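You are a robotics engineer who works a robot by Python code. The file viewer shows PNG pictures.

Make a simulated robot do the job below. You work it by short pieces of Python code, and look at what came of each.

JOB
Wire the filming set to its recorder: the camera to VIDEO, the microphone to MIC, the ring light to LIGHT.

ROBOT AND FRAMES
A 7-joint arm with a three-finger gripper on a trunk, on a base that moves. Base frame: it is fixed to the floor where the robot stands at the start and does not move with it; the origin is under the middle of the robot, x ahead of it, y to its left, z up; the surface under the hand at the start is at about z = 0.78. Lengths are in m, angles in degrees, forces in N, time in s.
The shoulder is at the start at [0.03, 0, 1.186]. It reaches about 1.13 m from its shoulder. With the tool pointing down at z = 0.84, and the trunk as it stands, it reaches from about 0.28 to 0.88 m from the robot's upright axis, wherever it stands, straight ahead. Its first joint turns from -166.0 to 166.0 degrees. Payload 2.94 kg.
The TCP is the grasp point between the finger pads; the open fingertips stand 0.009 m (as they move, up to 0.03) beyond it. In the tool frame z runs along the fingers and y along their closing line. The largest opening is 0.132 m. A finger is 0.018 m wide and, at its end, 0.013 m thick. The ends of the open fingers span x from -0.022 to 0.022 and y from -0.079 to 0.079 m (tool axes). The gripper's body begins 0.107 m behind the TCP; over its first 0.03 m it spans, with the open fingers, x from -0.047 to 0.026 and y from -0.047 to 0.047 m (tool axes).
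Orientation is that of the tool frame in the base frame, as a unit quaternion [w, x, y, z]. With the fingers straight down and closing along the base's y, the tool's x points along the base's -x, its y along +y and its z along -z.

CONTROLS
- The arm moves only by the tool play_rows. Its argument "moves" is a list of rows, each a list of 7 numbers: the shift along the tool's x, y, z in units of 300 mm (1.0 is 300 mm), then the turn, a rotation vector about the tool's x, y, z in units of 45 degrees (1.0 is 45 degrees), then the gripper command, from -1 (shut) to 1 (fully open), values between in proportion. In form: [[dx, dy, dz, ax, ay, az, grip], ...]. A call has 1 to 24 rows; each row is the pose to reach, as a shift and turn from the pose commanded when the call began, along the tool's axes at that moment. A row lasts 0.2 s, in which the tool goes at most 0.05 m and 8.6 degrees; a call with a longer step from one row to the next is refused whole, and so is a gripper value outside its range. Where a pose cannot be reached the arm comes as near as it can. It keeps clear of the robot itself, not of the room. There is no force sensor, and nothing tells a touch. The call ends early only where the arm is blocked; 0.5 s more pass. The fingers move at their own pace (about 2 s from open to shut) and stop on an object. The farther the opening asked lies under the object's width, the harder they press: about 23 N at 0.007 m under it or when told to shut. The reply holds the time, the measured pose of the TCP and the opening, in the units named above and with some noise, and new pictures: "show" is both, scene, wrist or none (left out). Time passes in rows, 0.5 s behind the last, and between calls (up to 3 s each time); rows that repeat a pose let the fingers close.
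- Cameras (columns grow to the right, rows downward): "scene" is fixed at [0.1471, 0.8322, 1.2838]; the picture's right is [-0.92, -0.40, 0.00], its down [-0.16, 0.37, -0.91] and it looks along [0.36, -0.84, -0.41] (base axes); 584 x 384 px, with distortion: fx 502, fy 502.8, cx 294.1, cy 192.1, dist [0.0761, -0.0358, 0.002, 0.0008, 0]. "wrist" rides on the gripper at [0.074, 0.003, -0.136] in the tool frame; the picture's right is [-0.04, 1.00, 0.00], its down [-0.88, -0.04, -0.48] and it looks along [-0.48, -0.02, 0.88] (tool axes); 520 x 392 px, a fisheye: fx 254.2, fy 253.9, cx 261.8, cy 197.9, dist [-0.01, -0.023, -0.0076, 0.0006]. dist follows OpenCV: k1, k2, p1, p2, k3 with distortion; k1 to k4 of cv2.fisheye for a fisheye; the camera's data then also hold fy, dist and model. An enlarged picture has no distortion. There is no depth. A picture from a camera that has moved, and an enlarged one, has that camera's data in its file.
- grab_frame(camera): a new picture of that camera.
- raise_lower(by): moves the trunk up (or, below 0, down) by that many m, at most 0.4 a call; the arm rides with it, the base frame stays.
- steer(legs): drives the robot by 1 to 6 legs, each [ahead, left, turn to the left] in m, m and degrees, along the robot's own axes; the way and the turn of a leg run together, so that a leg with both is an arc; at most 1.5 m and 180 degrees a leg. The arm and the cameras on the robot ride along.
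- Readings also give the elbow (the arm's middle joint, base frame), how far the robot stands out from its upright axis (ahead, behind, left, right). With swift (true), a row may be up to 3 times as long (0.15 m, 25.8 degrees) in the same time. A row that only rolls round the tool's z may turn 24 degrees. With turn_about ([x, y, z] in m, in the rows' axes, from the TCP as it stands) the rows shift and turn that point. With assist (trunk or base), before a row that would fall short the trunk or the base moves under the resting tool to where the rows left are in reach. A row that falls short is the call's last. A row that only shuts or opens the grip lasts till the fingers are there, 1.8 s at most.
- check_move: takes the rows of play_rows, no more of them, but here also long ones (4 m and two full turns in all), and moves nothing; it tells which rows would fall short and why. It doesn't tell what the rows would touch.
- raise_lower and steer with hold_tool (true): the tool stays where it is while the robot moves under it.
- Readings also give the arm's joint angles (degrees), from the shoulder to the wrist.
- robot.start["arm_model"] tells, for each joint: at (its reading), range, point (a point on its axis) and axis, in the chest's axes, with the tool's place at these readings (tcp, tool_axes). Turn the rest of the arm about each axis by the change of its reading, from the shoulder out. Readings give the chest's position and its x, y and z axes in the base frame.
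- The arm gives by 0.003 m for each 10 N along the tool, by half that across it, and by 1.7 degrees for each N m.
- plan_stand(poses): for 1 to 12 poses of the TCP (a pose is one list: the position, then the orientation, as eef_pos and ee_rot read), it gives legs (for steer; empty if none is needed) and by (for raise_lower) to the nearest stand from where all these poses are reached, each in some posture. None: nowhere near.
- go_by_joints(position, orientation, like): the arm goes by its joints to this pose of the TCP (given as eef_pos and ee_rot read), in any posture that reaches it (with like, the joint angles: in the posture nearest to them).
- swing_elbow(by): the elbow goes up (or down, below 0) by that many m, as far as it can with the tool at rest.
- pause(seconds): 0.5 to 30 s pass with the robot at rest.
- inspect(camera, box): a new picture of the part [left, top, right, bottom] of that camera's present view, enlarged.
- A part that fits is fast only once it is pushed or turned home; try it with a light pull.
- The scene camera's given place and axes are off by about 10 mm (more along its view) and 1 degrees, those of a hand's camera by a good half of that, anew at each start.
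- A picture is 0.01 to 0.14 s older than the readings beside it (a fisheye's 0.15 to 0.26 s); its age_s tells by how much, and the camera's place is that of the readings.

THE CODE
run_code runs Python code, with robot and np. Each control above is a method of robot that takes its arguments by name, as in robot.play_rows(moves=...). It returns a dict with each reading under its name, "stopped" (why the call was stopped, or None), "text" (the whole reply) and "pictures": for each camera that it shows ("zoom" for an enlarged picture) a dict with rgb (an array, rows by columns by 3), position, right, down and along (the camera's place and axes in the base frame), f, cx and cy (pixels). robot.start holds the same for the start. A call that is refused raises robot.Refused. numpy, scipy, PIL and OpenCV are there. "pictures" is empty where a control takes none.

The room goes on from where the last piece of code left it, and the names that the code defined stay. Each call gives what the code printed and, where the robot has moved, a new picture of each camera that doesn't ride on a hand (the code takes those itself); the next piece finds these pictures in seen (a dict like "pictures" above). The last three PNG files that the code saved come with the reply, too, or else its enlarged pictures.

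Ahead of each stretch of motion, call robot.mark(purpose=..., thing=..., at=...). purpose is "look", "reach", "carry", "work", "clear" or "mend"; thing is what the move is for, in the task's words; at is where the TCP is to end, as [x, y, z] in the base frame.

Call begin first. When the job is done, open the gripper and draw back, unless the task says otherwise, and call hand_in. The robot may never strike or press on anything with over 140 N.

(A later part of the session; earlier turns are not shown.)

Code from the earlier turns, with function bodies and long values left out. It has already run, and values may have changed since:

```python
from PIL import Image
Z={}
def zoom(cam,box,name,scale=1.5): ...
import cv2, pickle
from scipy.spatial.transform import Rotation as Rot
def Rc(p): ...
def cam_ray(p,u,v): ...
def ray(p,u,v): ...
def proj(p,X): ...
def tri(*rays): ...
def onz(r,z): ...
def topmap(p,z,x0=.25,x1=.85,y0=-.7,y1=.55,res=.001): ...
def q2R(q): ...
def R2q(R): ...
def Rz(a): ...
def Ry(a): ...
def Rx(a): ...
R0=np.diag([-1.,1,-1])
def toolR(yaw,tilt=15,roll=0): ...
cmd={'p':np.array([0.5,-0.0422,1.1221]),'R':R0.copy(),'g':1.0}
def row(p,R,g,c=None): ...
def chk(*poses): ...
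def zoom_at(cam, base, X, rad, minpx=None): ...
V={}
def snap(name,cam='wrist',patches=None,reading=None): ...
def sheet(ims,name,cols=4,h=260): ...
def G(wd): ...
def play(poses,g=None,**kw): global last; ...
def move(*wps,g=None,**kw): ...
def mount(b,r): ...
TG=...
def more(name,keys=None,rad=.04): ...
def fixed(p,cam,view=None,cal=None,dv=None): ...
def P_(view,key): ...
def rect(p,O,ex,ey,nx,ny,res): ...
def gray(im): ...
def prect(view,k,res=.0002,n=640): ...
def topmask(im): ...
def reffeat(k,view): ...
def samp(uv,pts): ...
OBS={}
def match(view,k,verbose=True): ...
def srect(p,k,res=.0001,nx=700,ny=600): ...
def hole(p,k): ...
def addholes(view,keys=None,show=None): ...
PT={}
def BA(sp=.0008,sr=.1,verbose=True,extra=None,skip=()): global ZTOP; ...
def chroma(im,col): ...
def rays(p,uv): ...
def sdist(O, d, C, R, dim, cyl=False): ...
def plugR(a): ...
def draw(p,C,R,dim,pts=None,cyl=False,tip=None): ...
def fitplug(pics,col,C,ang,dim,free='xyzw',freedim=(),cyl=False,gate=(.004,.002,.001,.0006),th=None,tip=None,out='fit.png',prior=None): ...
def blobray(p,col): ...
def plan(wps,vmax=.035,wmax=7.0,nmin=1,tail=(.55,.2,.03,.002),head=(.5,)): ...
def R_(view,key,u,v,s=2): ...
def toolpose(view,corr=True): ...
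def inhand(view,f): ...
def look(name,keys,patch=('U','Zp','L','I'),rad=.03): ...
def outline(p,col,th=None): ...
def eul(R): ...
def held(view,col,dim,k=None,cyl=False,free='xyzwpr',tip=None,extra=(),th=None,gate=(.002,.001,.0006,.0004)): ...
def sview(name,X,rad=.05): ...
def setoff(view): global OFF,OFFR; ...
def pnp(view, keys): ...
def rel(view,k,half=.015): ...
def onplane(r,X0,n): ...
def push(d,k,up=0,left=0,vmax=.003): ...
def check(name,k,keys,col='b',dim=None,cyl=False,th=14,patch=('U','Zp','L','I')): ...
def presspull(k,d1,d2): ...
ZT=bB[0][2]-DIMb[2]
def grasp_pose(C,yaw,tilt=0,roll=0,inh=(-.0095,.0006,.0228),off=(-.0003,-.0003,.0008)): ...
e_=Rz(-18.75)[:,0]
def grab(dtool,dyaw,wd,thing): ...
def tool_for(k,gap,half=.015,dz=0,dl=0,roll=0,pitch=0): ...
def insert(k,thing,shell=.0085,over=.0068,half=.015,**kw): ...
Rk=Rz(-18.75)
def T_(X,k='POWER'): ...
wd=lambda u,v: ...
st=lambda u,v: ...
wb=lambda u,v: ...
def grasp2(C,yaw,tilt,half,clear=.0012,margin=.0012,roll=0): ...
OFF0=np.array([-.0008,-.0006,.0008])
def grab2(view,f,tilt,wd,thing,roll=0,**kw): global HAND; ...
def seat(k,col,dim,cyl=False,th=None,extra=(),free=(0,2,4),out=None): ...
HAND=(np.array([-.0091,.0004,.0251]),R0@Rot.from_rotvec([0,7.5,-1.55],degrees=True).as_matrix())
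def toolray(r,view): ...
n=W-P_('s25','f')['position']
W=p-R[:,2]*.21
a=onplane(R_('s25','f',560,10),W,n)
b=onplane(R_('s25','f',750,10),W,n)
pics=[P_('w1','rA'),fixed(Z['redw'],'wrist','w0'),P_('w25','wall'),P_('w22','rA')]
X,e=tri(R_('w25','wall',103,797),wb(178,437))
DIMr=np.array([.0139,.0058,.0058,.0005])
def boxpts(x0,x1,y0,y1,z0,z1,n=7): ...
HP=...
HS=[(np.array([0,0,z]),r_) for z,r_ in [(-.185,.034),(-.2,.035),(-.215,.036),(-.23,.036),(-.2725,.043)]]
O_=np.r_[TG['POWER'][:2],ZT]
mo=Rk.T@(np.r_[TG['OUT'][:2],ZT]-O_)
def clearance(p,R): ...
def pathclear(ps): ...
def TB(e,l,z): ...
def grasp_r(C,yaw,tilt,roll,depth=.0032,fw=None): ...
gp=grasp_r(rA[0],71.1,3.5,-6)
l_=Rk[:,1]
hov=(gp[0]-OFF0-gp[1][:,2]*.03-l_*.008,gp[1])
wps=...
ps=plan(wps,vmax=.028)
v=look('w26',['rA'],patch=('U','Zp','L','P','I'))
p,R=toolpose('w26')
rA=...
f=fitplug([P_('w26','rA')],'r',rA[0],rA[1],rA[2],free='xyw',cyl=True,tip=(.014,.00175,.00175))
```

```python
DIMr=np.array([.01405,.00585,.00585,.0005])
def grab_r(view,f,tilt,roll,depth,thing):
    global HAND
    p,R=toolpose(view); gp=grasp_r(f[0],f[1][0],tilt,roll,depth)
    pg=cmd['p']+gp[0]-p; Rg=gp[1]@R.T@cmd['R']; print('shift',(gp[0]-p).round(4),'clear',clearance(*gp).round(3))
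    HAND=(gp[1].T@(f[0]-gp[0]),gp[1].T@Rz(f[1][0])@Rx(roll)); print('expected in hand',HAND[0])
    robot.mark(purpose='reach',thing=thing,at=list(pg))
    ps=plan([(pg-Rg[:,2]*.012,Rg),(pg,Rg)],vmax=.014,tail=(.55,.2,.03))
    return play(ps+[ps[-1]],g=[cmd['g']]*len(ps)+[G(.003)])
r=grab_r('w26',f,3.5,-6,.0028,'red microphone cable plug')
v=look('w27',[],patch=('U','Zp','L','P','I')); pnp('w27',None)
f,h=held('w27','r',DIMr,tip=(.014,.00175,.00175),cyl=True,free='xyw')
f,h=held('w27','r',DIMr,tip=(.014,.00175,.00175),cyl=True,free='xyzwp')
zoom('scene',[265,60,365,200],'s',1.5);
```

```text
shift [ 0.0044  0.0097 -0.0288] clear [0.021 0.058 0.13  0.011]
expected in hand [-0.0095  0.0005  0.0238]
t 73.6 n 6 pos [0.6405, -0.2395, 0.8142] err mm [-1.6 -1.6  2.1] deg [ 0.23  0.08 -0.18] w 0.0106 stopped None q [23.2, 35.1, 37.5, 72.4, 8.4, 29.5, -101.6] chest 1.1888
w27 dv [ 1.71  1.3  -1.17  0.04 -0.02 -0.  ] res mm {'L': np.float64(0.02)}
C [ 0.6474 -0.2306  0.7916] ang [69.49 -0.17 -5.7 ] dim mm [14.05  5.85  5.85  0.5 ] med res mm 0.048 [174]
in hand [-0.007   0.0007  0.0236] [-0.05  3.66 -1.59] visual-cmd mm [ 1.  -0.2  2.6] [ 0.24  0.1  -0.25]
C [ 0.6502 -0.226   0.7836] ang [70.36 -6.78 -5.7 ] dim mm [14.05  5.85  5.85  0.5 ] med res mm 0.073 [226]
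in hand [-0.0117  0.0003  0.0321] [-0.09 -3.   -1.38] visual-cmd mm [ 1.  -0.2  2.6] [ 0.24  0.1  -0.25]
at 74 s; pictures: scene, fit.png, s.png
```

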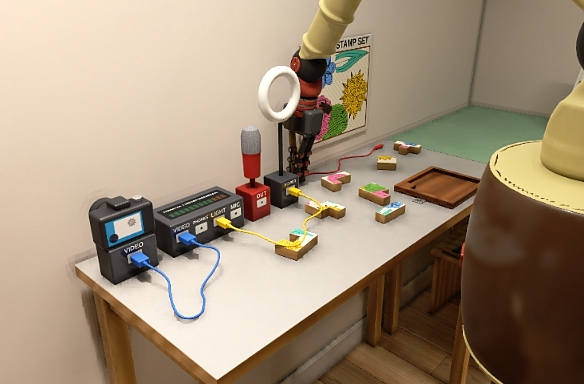

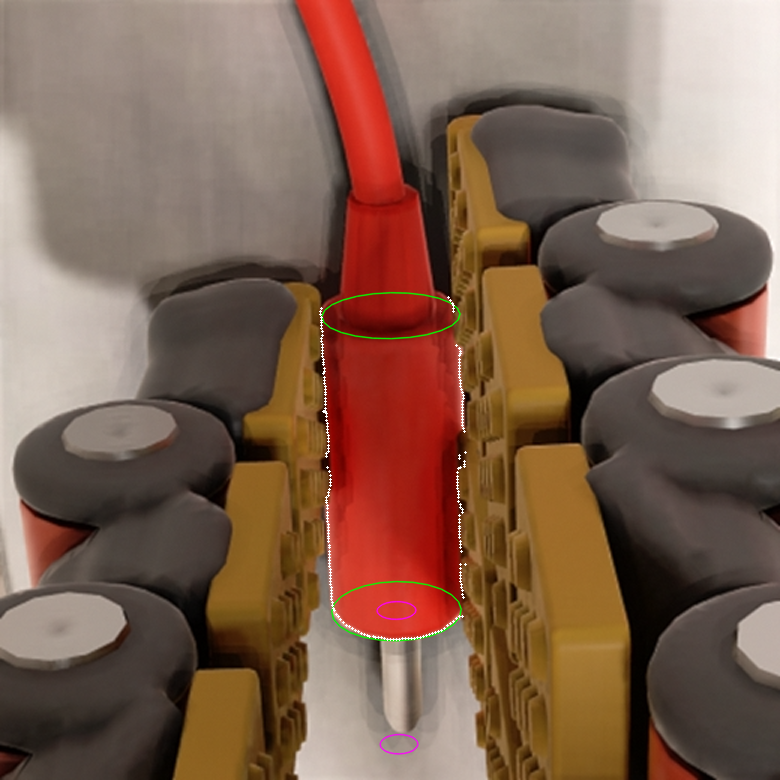

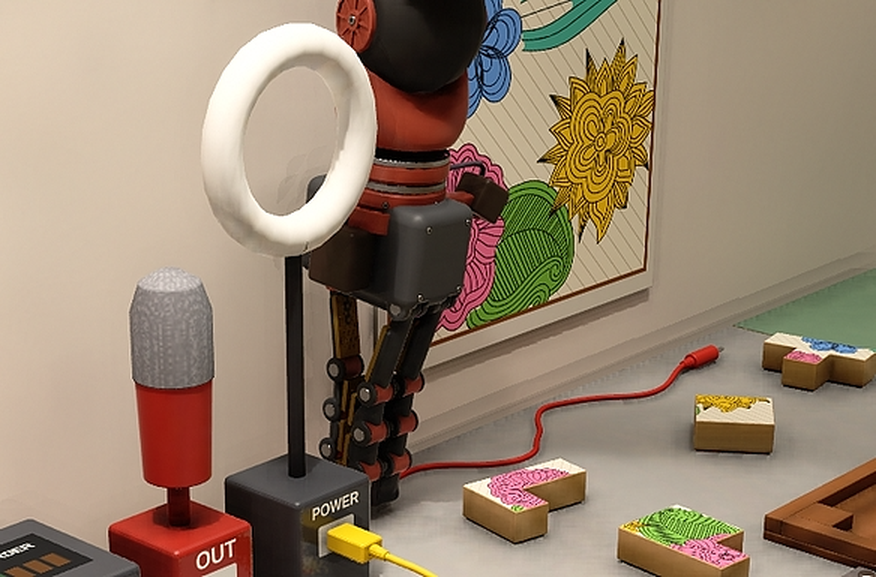

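```python
HAND=(np.array([-.0081,.0005,.0257]),R0@Rot.from_rotvec([0,3.6,-1.5],degrees=True).as_matrix())
setoff('w23')
preO=tool_for('OUT',.026,DIMr[0],roll=-26); print(preO[0],clearance(*preO),clearance(*tool_for('OUT',-.001,DIMr[0],roll=-26)))
wps=[(cmd['p']-cmd['R'][:,2]*.02-l_*.006,cmd['R']),(TB(.055,-.14,.875),toolR(66,4,-6))]
ps=plan(wps,vmax=.02); pathclear(ps)
robot.mark(purpose='carry',thing='red microphone cable plug to microphone OUT',at=list(preO[0]))
r=play(ps)
v=look('w28',[],patch=('U','Zp','L','P','I')); pnp('w28',None)
p,R=toolpose('w28'); s=sview('s28',p+R@HAND[0],.04)
f,h=held('w28','r',DIMr,tip=(.014,.00175,.00175),cyl=True,free='xyw')
sheet([V['w27']['z']['h']['rgb'],V['w28']['z']['h']['rgb'],s['rgb']],'a.png',cols=2,h=620)
```

```text
[ 0.585  -0.0041  0.8456] [0.0864 0.0861 0.032  0.1356] [0.0731 0.0729 0.0051 0.1086]
min clearance mm ring,pole,mic,wall [ 21.  59. 132.  12.] at [1 0 0 0] of 8
t 75.3 n 8 pos [0.6036, -0.2688, 0.8773] err mm [-2.9 -1.9  2.3] deg [-0.06  0.06 -0.01] w 0.0106 stopped None q [26.9, 26.4, 37.7, 78.8, 8.4, 31.3, -100.1] chest 1.1888
w28 dv [ 3.49  1.24 -1.24  0.02  0.04  0.  ] res mm {'Zp': np.float64(0.07), 'I': np.float64(0.19), 'U': np.float64(0.14), 'L': np.float64(0.05), 'P': np.float64(0.05)}
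C [ 0.6136 -0.2582  0.8509] ang [63.7  -0.44 -5.88] dim mm [14.05  5.85  5.85  0.5 ] med res mm 0.069 [145]
in hand [-0.0082  0.0007  0.0257] [-0.03  3.69 -2.33] visual-cmd mm [1.4 0.4 0.9] [-0.08  0.1  -0.01]
at 75 s; pictures: scene, fit.png, a.png
```

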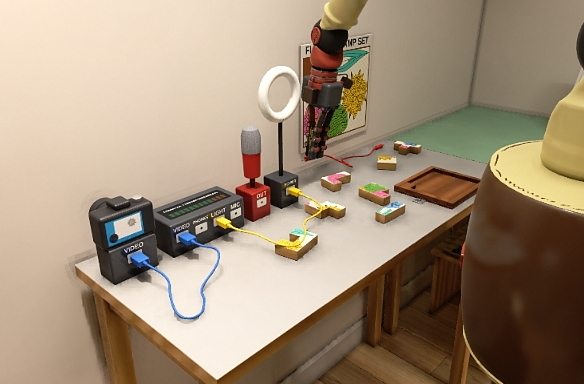

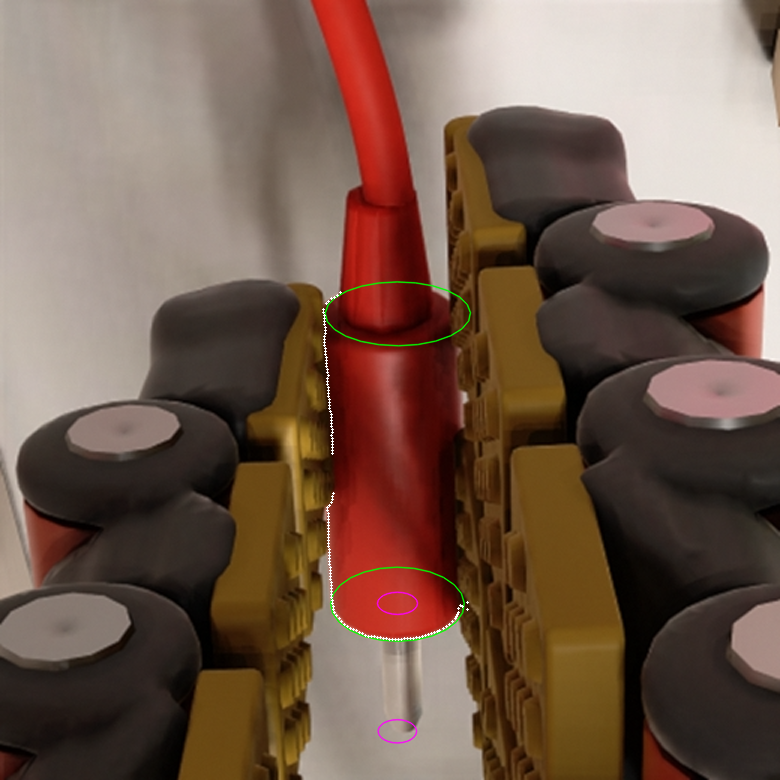

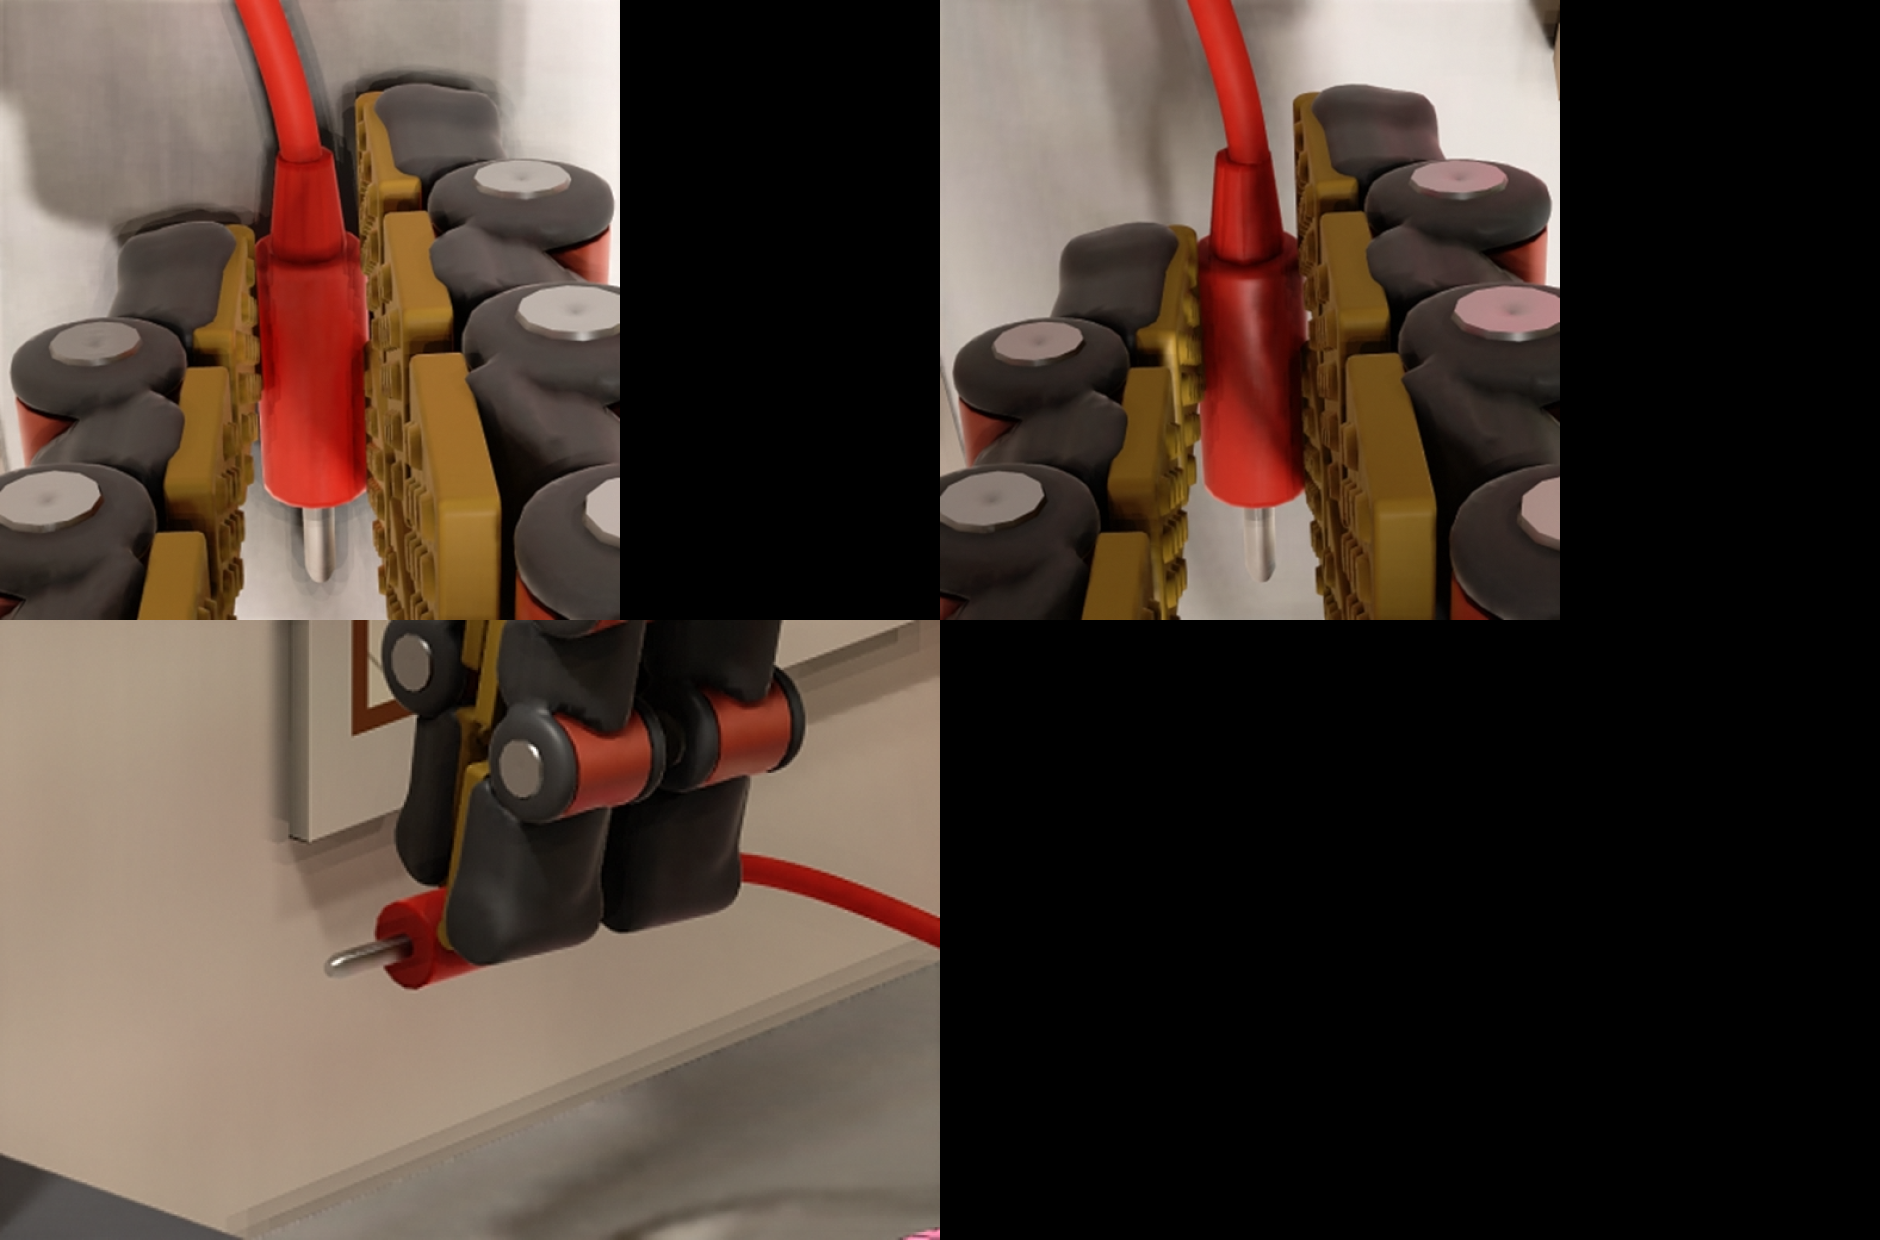

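```python
def toolX(X,view): p,R=toolpose(view); return R.T@(X-p)
sc=620/385; wc=620/520
tipS=lambda u,v: R_('s28','f',u,v-620,sc); tipW=lambda u,v: R_('w28','h',u-940,v,wc)
X,e=tri(tipS(335,967),tipW(1262,572)); print('pin ball centre',toolX(X,'w28'),e)
f,h=held('w28','r',DIMr,tip=(.014,.00175,.00175),cyl=True,free='xyzwp',extra=[s],th=45)
print('pin axis pt 12.8mm',h[0]+h[1][:,0]*(DIMr[0]+.0128))
p,R=toolpose('w28')
r_=toolray(tipS(441,941),'w28'); print('pad corner',onplane(r_,np.array([0,.0068,0]),np.array([0,1.,0])))
r_=toolray(tipS(520,768),'w28'); print('knuckle pin',onplane(r_,np.array([0,.0175,0]),np.array([0,1.,0])), onplane(r_,np.array([0,0,-.0055]),np.array([0,0,1.])))
for roll in (-26,-32,-38): print(roll,clearance(*tool_for('OUT',-.001,DIMr[0],roll=roll)))
sb=sview('s28b',p-R[:,2]*.14,.075); Image.fromarray(sb['rgb']).resize((1168,770),Image.LANCZOS).save('s.png')
```

```text
pin ball centre [-0.0338  0.0008  0.0262] [0.0005, 0.0005]
C [ 0.6133 -0.2584  0.8515] ang [63.49  0.23 -5.88] dim mm [14.05  5.85  5.85  0.5 ] med res mm 0.063 [134, 42]
in hand [-0.0079  0.0008  0.0251] [-0.02  4.37 -2.48] visual-cmd mm [1.4 0.4 0.9] [-0.08  0.1  -0.01]
pin axis pt 12.8mm [-0.0347 -0.0004  0.0271]
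pad corner [-0.0201  0.0068  0.023 ]
knuckle pin [-0.0208  0.0175 -0.0057] [-0.0204  0.0171 -0.0055]
-26 [0.0731 0.0729 0.0051 0.1086]
-32 [0.0868 0.0768 0.0056 0.1086]
-38 [0.1004 0.0809 0.0054 0.1086]
at 75 s; pictures: fit.png, s.png
```

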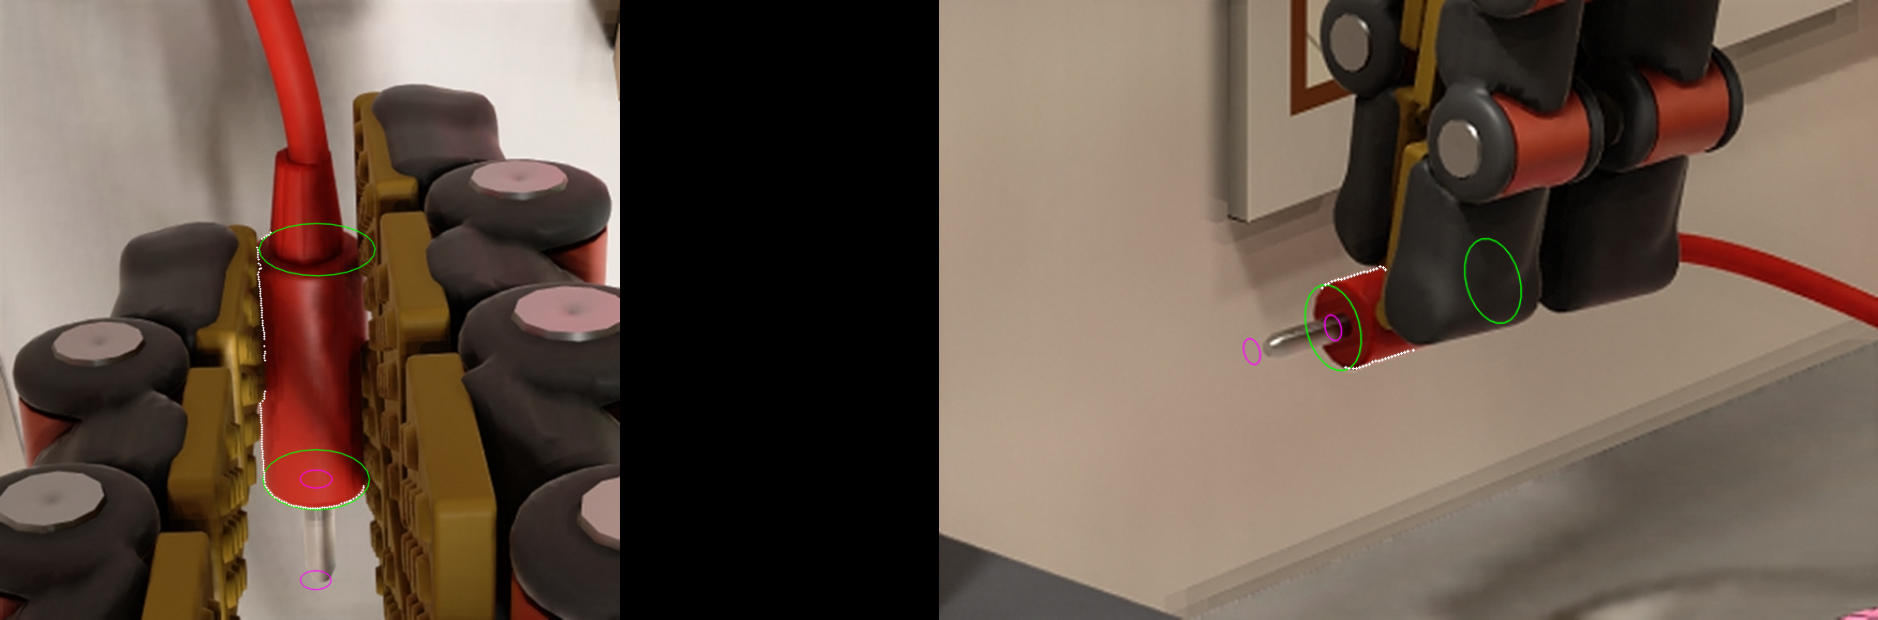

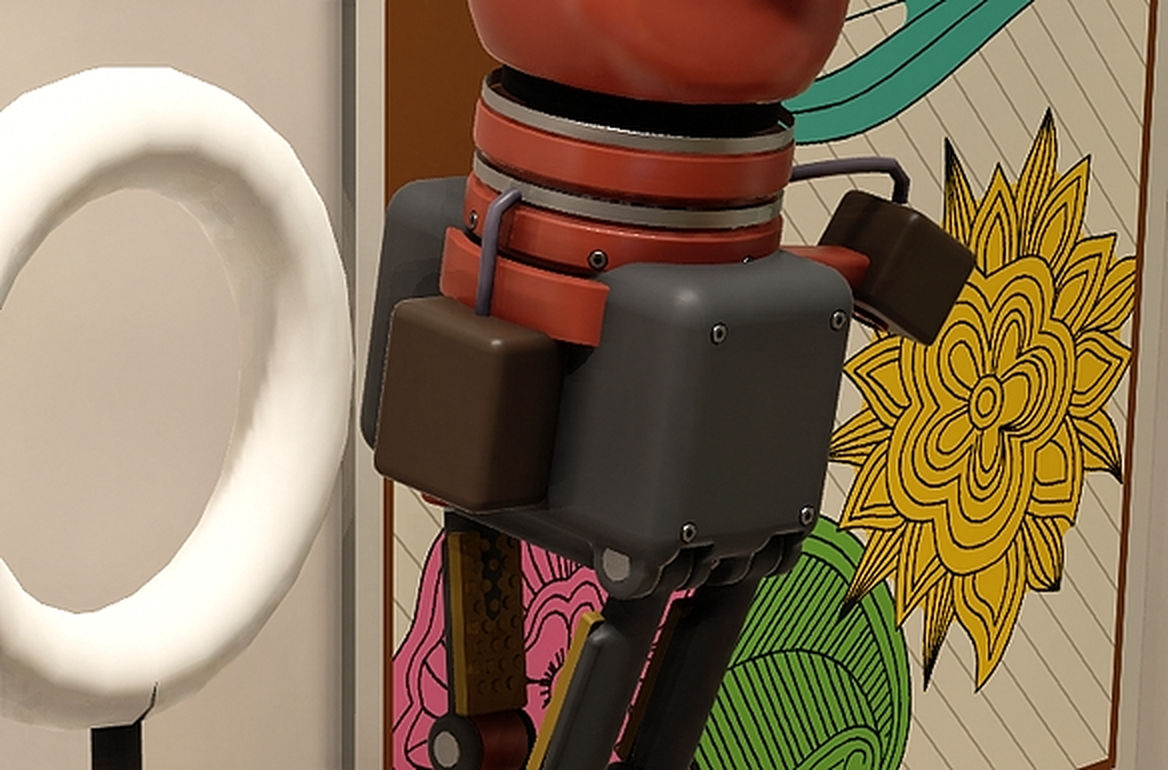

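```python
def redaxis(view,z0,pitch,show=True):
    P=P_(view,'h'); p,R=toolpose(view); im=P['rgb']; c=chroma(im,'r')
    pts=[]
    # centre of the strain relief and of the housing's front arc
    for v_ in range(150,200,4):
        row_=c[v_,200:320]; m=row_>max(15,row_.max()*.4); idx=np.where(m)[0]
        if len(idx)>20: pts.append((200+(idx[0]+idx[-1])/2,v_))
    pts=np.array(pts); u=outline(P,'r',40); u=u[(u[:,1]>380)&(u[:,0]>200)&(u[:,0]<330)]; vm=u[:,1].max(); a=u[u[:,1]>vm-12]
    k=np.polyfit(a[:,0],a[:,1],2); uf=-k[1]/2/k[0]
    n=np.array([np.sin(np.radians(pitch)),0,np.cos(np.radians(pitch))]); X0=np.array([-.008,0,z0])
    A=onplane(toolray(ray(P,*pts.mean(0)),view),X0,n); B=onplane(toolray(ray(P,uf,vm-24),view),X0,n)
    yaw=np.degrees(np.arctan2(B[1]-A[1],A[0]-B[0])); print('relief',pts.mean(0),A,'front',(uf,vm),B,'yaw',yaw)
    return A,B,yaw
for vw in ['w27','w28']: A,B,yw=redaxis(vw,.0257,3.6)
n=np.array([np.sin(np.radians(3.6)),0,np.cos(np.radians(3.6))])
print('pin',onplane(toolray(R_('w28','h',402,715,1.5),'w28'),np.array([-.008,0,.0257]),n))
```

```text
relief [257.0385 174.    ] [0.0103 0.0006 0.0246] front (np.float64(264.4708949058208), np.float64(425.89546855034666)) [-0.0223  0.0002  0.0266] yaw -0.7232881072366875
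relief [255.9231 174.    ] [0.0103 0.0004 0.0246] front (np.float64(264.1461552406831), np.float64(425.90964537860094)) [-0.0223  0.0001  0.0266] yaw -0.5646144244240312
pin [-0.0345  0.0001  0.0274]
at 75 s; pictures: none, as the robot has not moved
```

```python
HAND=(np.array([-.0082,.0003,.0257]),R0@Rot.from_rotvec([0,3.6,-.5],degrees=True).as_matrix())
setoff('w23'); OFF=np.array([-.0007,-.0008,.0007])
preO=tool_for('OUT',.026,DIMr[0],roll=-28)
hp=HP.copy(); HP=hp[343:686]; print('front box at home',clearance(*tool_for('OUT',-.001,DIMr[0],roll=-28))); HP=hp
wps=[(TB(-.005,-.135,.915),toolR(48,4,-7)),(TB(-.068,-.06,.94),toolR(14,4,-12)),(TB(-.078,.04,.915),toolR(-12,4,-21)),(preO[0]-e_*.02+[0,0,.016]-l_*.006,preO[1]),(preO[0]-e_*.010,preO[1]),preO]
ps=plan(wps,vmax=.028); pathclear(ps); print(robot.check_move(moves=[row(p,R,0) for p,R in ps[:24]])['text'])
robot.mark(purpose='carry',thing='red microphone cable plug to microphone OUT',at=list(preO[0]))
r=play(ps)
v=look('w29',['OUT','MIC','PHONES'],patch=('U','Zp','L','P')); addholes('w29'); pnp('w29',None); rel('w29','OUT',DIMr[0])
Image.fromarray(v['base']['rgb']).resize((1040,784),Image.LANCZOS).save('w.png')
redaxis('w29',.0257,3.6)
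zoom('wrist',[220,165,310,255],'h',1.5); zoom('scene',[200,110,400,280],'s',2);
```

```text
front box at home [0.097  0.1307 0.0247 0.1087]
min clearance mm ring,pole,mic,wall [34. 73. 32. 47.] at [ 4 10 19  0] of 20
every row is in reach
t 80.2 n 20 pos [0.5843, -0.0049, 0.8469] err mm [-1.2 -1.2  1.6] deg [0.25 0.02 0.22] w 0.0106 stopped None q [-11.6, 24.8, 50.6, 71.1, -34.6, 50.0, 55.2] chest 1.1881
w29 PHONES [329.9 309.3] [ 2.6 -4. ] [60. 53.] [283. 182.] 0.0
w29 dv [ 0.88 -2.32  0.03 -0.02  0.08 -0.06] res mm {'Zp': np.float64(2.31), 'U': np.float64(0.18), 'L': np.float64(0.22), 'PHONES': np.float64(0.58), 'P': np.float64(0.15)}
front vs socket (along,left,up) mm [-25.42  -1.67   1.29] ang [  0.22  -0.1  -27.92] visual-cmd [-0.81 -2.66  1.97]
relief [255.2308 174.    ] [ 0.0109 -0.0011  0.0245] front (np.float64(255.84042003188085), np.float64(514.2620095569631)) [-0.0361 -0.003   0.0275] yaw -2.3400499632814022
at 81 s; pictures: scene, w.png, h.png, s.png
```

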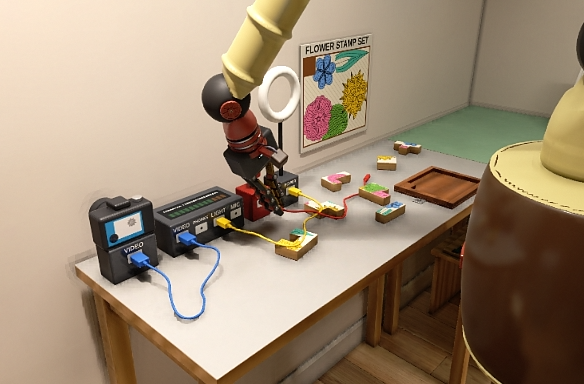

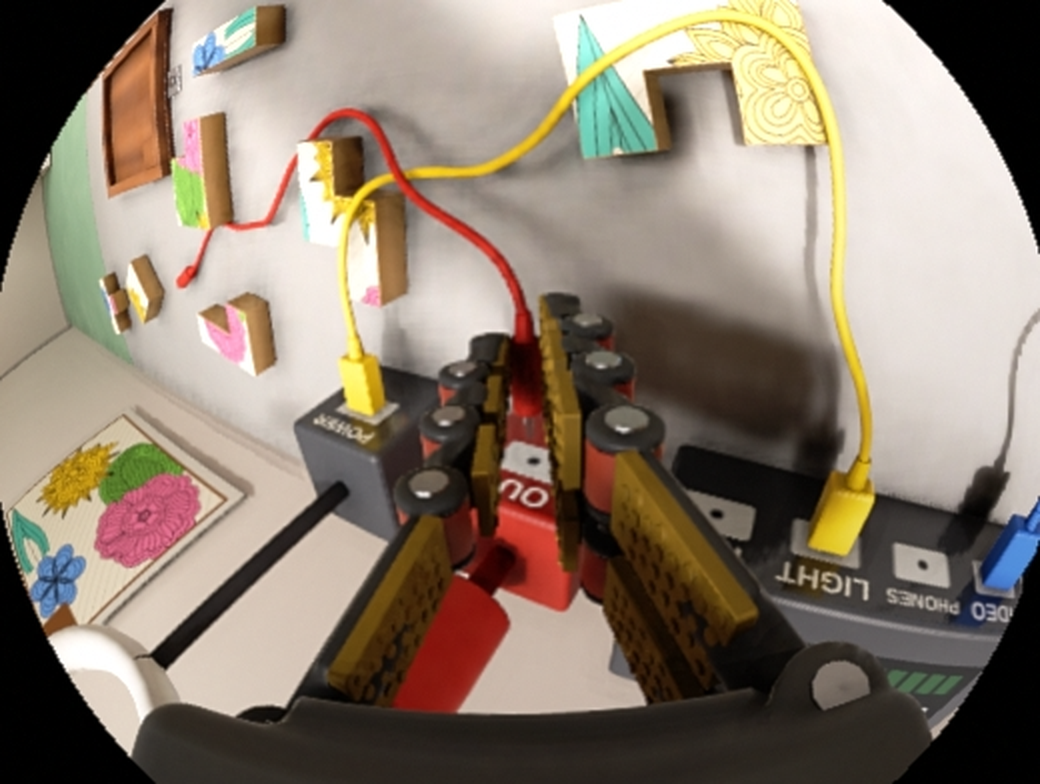

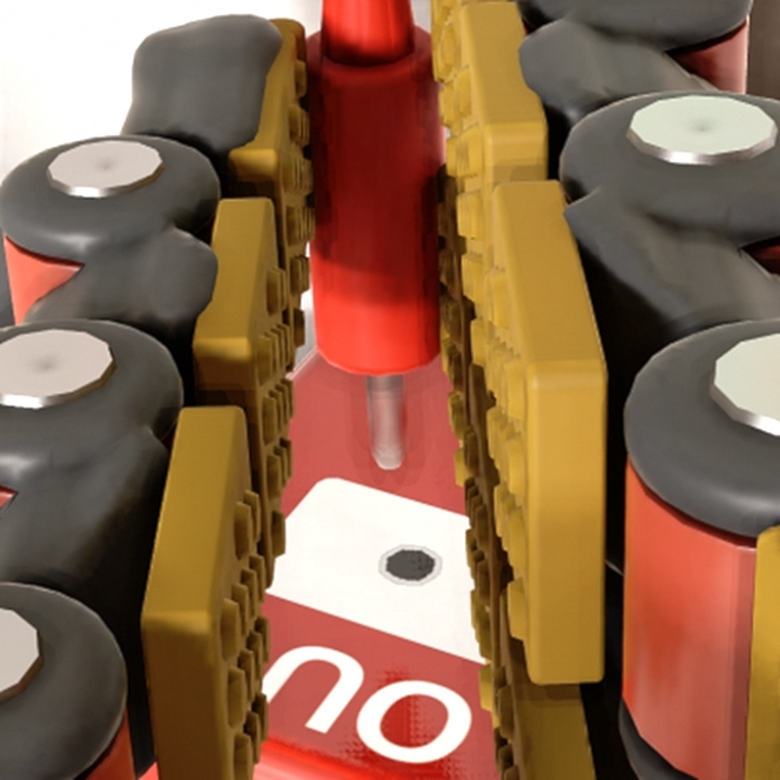

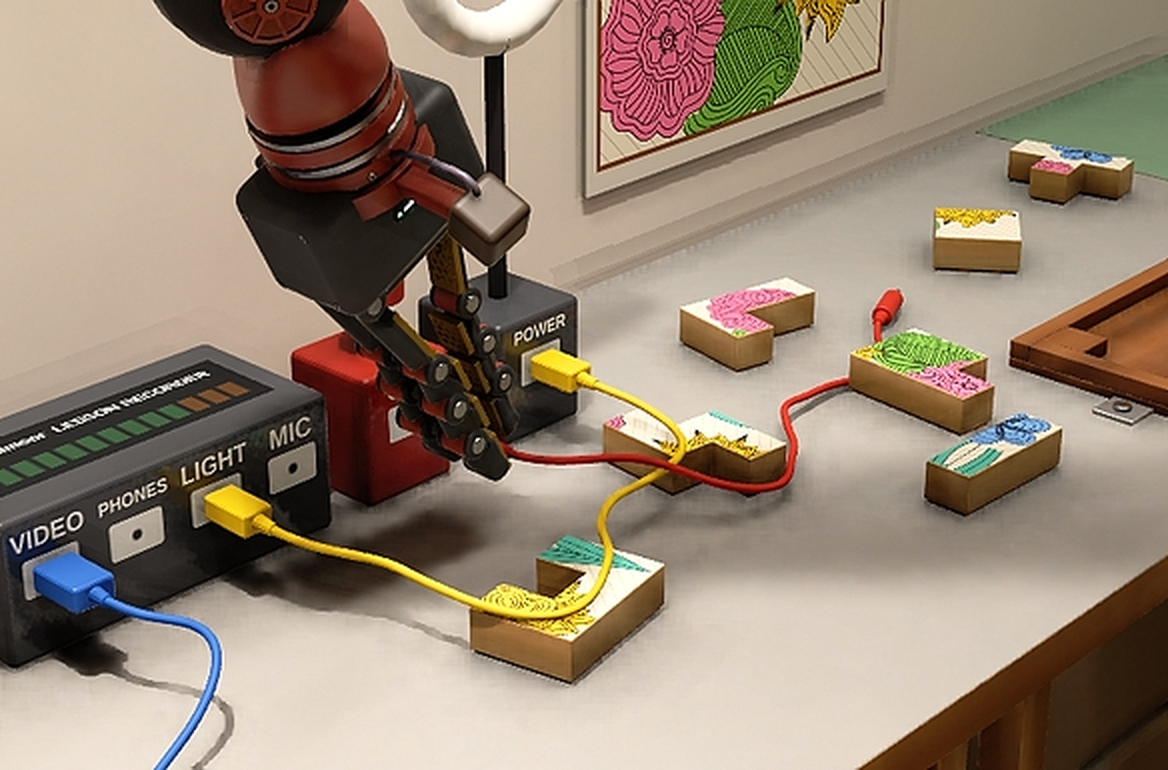

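```python
def darkhole(view,k,key=None):
    P=P_(view,key or k); im,uv=srect(P,k,nx=200,ny=200); g=cv2.GaussianBlur(im.max(2).astype(np.float32),(0,0),1.5)
    th=(g.min()+np.percentile(g,60))/2; n,lab,st_,ce=cv2.connectedComponentsWithStats((g<th).astype(np.uint8))
    c=[i for i in range(1,n) if 1000<st_[i,4]<3000 and abs(st_[i,2]-st_[i,3])<12]
    if not c: print(k,'no hole'); return im
    i=min(c,key=lambda i:np.linalg.norm(ce[i]-100)); OBS[(view,k,0)]=cam_ray(V[view]['z'][key or k],*samp(uv,ce[i][None])[0]); print(k,ce[i].round(1),st_[i,2:4])
    cv2.drawMarker(im,tuple(int(x) for x in ce[i]),(0,255,0),0,20,1); return im
for o in [o for o in OBS if o[0]=='w29' and o[1]=='Zp']: del OBS[o]
ims=[darkhole('w29',k) for k in ['OUT','MIC','PHONES']]
pnp('w29',None); rel('w29','OUT',DIMr[0])
sheet(ims+[V['w28']['z']['h']['rgb'],V['w29']['z']['h']['rgb']],'a.png',cols=3,h=520)
```

```text
OUT [112.4  95.1] [45 44]
MIC [111.1  94.8] [49 48]
PHONES [111.5  95.3] [47 47]
w29 dv [ 0.72 -2.13 -0.4  -0.08  0.01 -0.05] res mm {'OUT': np.float64(0.29), 'MIC': np.float64(0.13), 'U': np.float64(0.1), 'L': np.float64(0.11), 'PHONES': np.float64(0.52), 'P': np.float64(0.11)}
front vs socket (along,left,up) mm [-25.4   -1.62   1.08] ang [  0.23  -0.19 -27.96] visual-cmd [-0.81 -2.59  1.71]
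at 81 s; pictures: a.png
```

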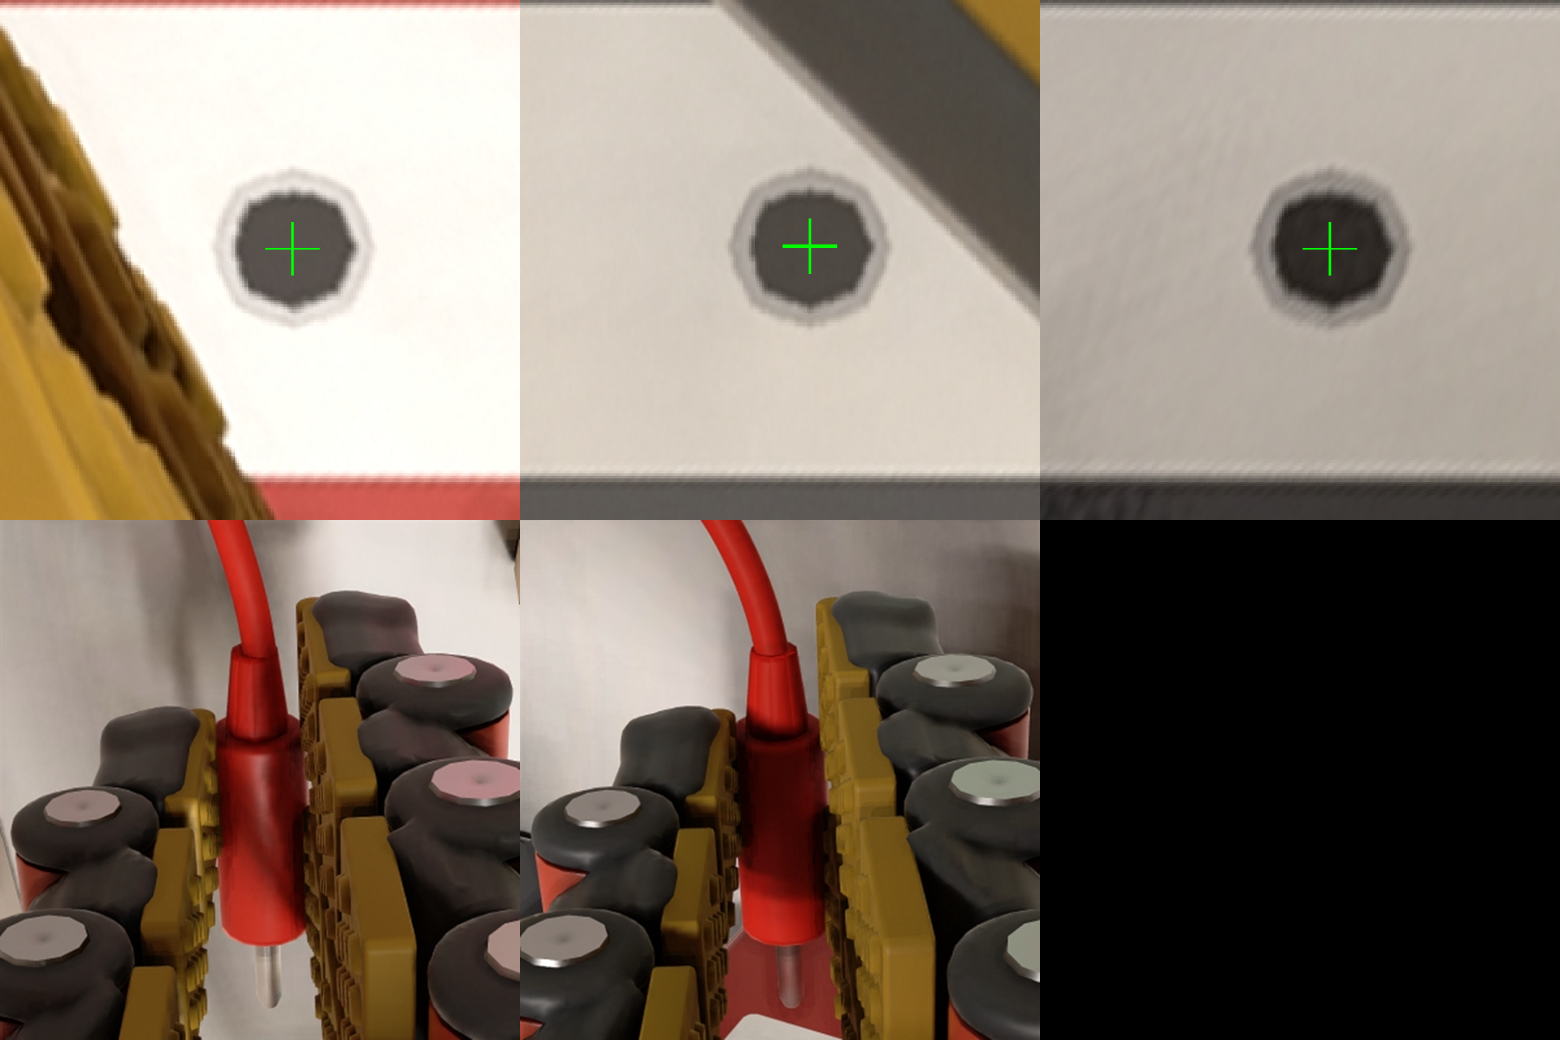

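```python
keep={o:OBS[o] for o in OBS if o[0]=='w29' and o[1]=='U'}
for o in keep: del OBS[o]
pnp('w29',None); rel('w29','OUT',DIMr[0])
q=P_('w29',None); print('U shift',np.median([onz((q['position'],Rc(q)@d),ZTOP)-PT[o[1:]] for o,d in keep.items() if o[1:] in PT],axis=0))
```

```text
w29 dv [-0.13 -2.42  0.19  0.02 -0.03  0.07] res mm {'OUT': np.float64(0.05), 'MIC': np.float64(0.04), 'L': np.float64(0.14), 'PHONES': np.float64(0.06), 'P': np.float64(0.08)}
front vs socket (along,left,up) mm [-25.96  -1.67   1.53] ang [  0.35  -0.19 -27.85] visual-cmd [-1.4  -2.54  2.18]
U shift [-0.0009 -0.     -0.    ]
at 81 s; pictures: none, as the robot has not moved
```

```python
setoff('w29')
t=tool_for('OUT',.0175,DIMr[0],roll=-28)
robot.mark(purpose='carry',thing='red microphone cable plug to microphone OUT',at=list(t[0]))
r=move(t,vmax=.007,tail=(.4,.05,.002))
def look_r(name,k,holes=('OUT','MIC','PHONES'),patch=('L','P')):
    v=look(name,list(holes),patch=patch,rad=.02); ims=[darkhole(name,h) for h in holes if h in v['z']]; pnp(name,None); rel(name,k,DIMr[0]); print(last['chest position'])
    v['z']['h2']=zoom('wrist',[220,165,310,255],'h',1.5); return v
v=look_r('w30','OUT')
p,R=toolpose('w30'); P=P_('w30','h2'); Image.fromarray(draw(P,p+R@HAND[0],R@HAND[1],DIMr,cyl=True,tip=(.014,.00175,.00175))).save('a.png')
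```

```text
t 81.7 n 5 pos [0.5917, -0.0063, 0.8456] err mm [-2.5 -1.6  1.8] deg [ 0.12 -0.07  0.06] w 0.0106 stopped None q [-11.4, 26.2, 49.9, 69.8, -34.2, 50.9, 54.8] chest 1.1881
OUT [ 89.6 116. ] [45 44]
MIC [ 80.6 115.9] [49 48]
PHONES [ 69.  116.7] [49 48]
w30 dv [ 1.06 -1.9   0.07 -0.1   0.08 -0.06] res mm {'OUT': np.float64(0.07), 'MIC': np.float64(0.04), 'L': np.float64(0.11), 'PHONES': np.float64(0.08), 'P': np.float64(0.07)}
front vs socket (along,left,up) mm [-17.89  -0.11  -0.16] ang [ -0.16   0.   -28.08] visual-cmd [-1.74 -2.45  2.01]
[0.0073, 0.0025, 1.1881]
at 82 s; pictures: scene, h.png, a.png
```

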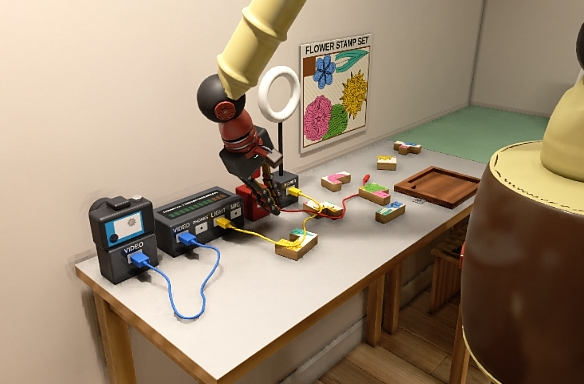

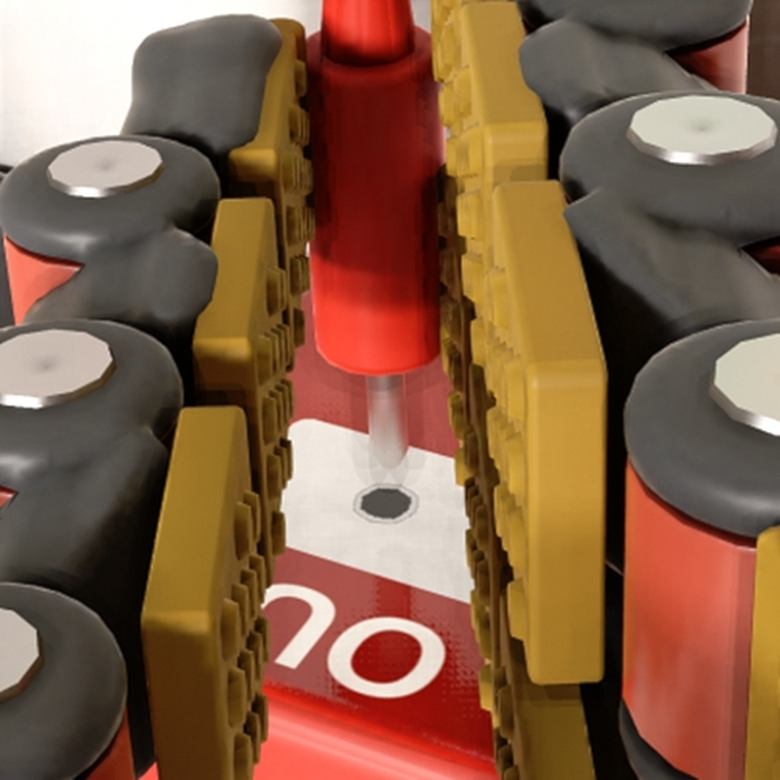

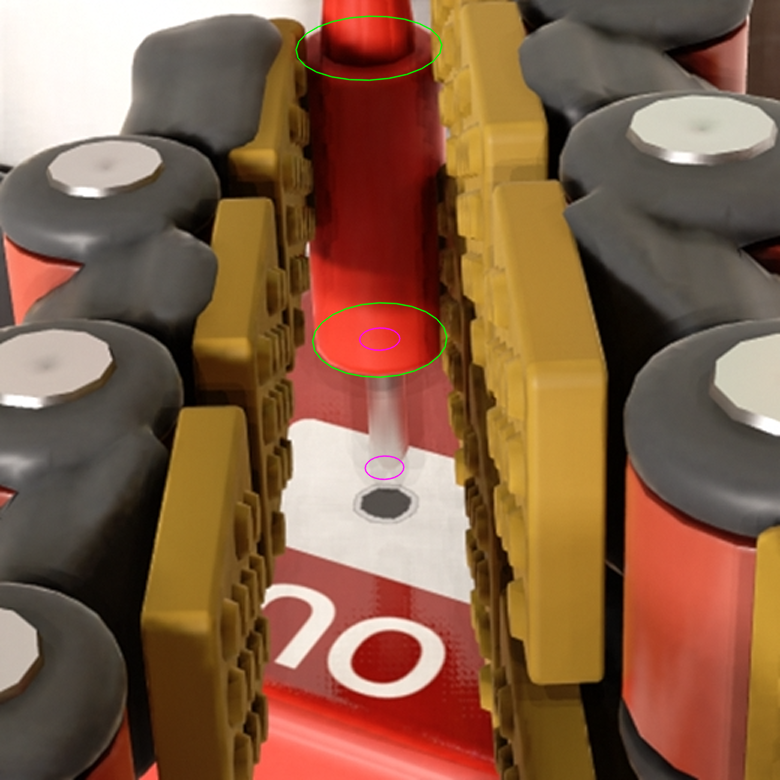

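```python
HAND=(np.array([-.0082,.00045,.0257]),R0@Rot.from_rotvec([0,3.6,-.3],degrees=True).as_matrix())
setoff('w30')
t=tool_for('OUT',.0075,DIMr[0],roll=-28)
robot.mark(purpose='work',thing='red microphone cable plug into microphone OUT',at=list(tool_for('OUT',0,DIMr[0],roll=-28)[0]))
r=move(t,vmax=.003,tail=(.5,.1,.002))
v=look_r('w31','OUT',holes=('MIC','PHONES'))
```

```text
t 83.2 n 7 pos [0.601, -0.0103, 0.8454] err mm [-3.  -2.2  1.4] deg [0.07 0.04 0.08] w 0.0025 stopped None q [-10.8, 27.5, 49.0, 68.4, -34.1, 51.4, 53.8] chest 1.1881
MIC [ 83.3 129.5] [49 49]
PHONES [ 69.  131.1] [50 47]
w31 dv [ 1.18 -2.25  0.85  0.04  0.    0.03] res mm {'PHONES': np.float64(0.05), 'L': np.float64(0.07), 'P': np.float64(0.17), 'MIC': np.float64(0.05)}
front vs socket (along,left,up) mm [-5.92 -0.44  0.26] ang [  0.05   0.03 -28.02] visual-cmd [-0.39 -3.38  2.28]
[0.0076, 0.0025, 1.1881]
at 83 s; pictures: scene, h.png
```

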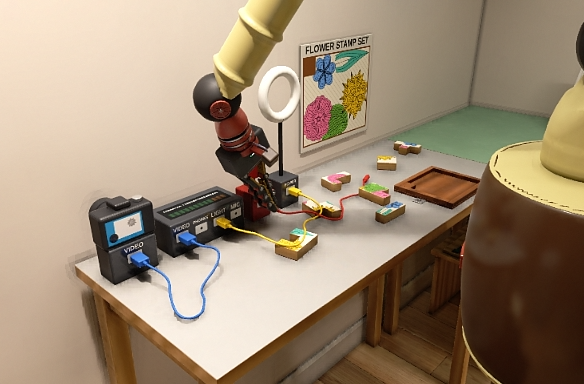

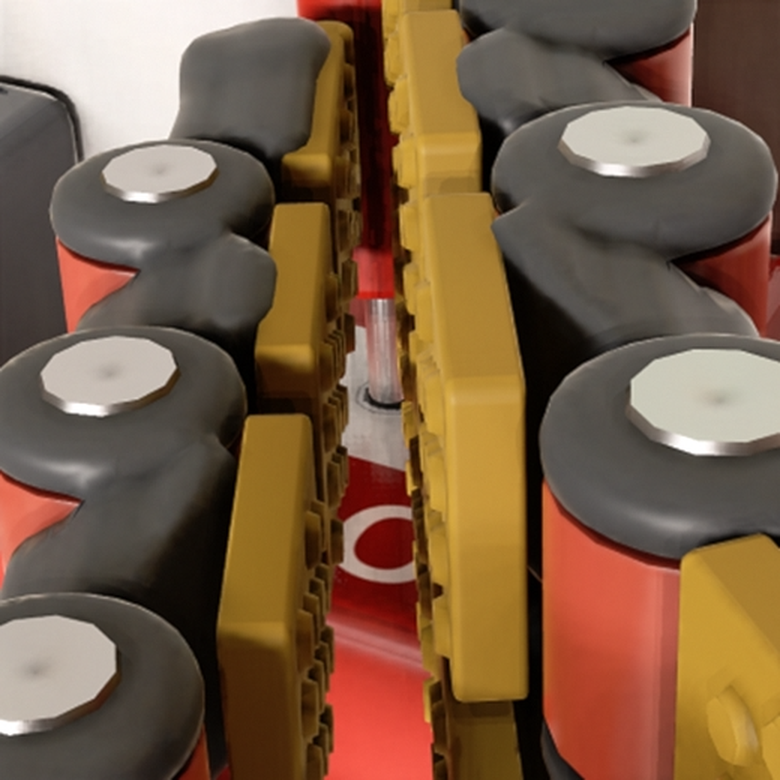

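```python
b=robot.grab_frame(camera='wrist')['pictures']['wrist']
Image.fromarray(b['rgb']).resize((1040,784),Image.LANCZOS).save('w.png')
s=sview('s31',np.array(TG['OUT'])-e_*.025,.05); Image.fromarray(s['rgb']).resize((1168,770),Image.LANCZOS).save('s.png')
Image.fromarray(V['w31']['z']['h']['rgb']).resize((780,780),Image.LANCZOS).save('h.png')
```

```text
at 83 s; pictures: w.png, s.png, h.png
```

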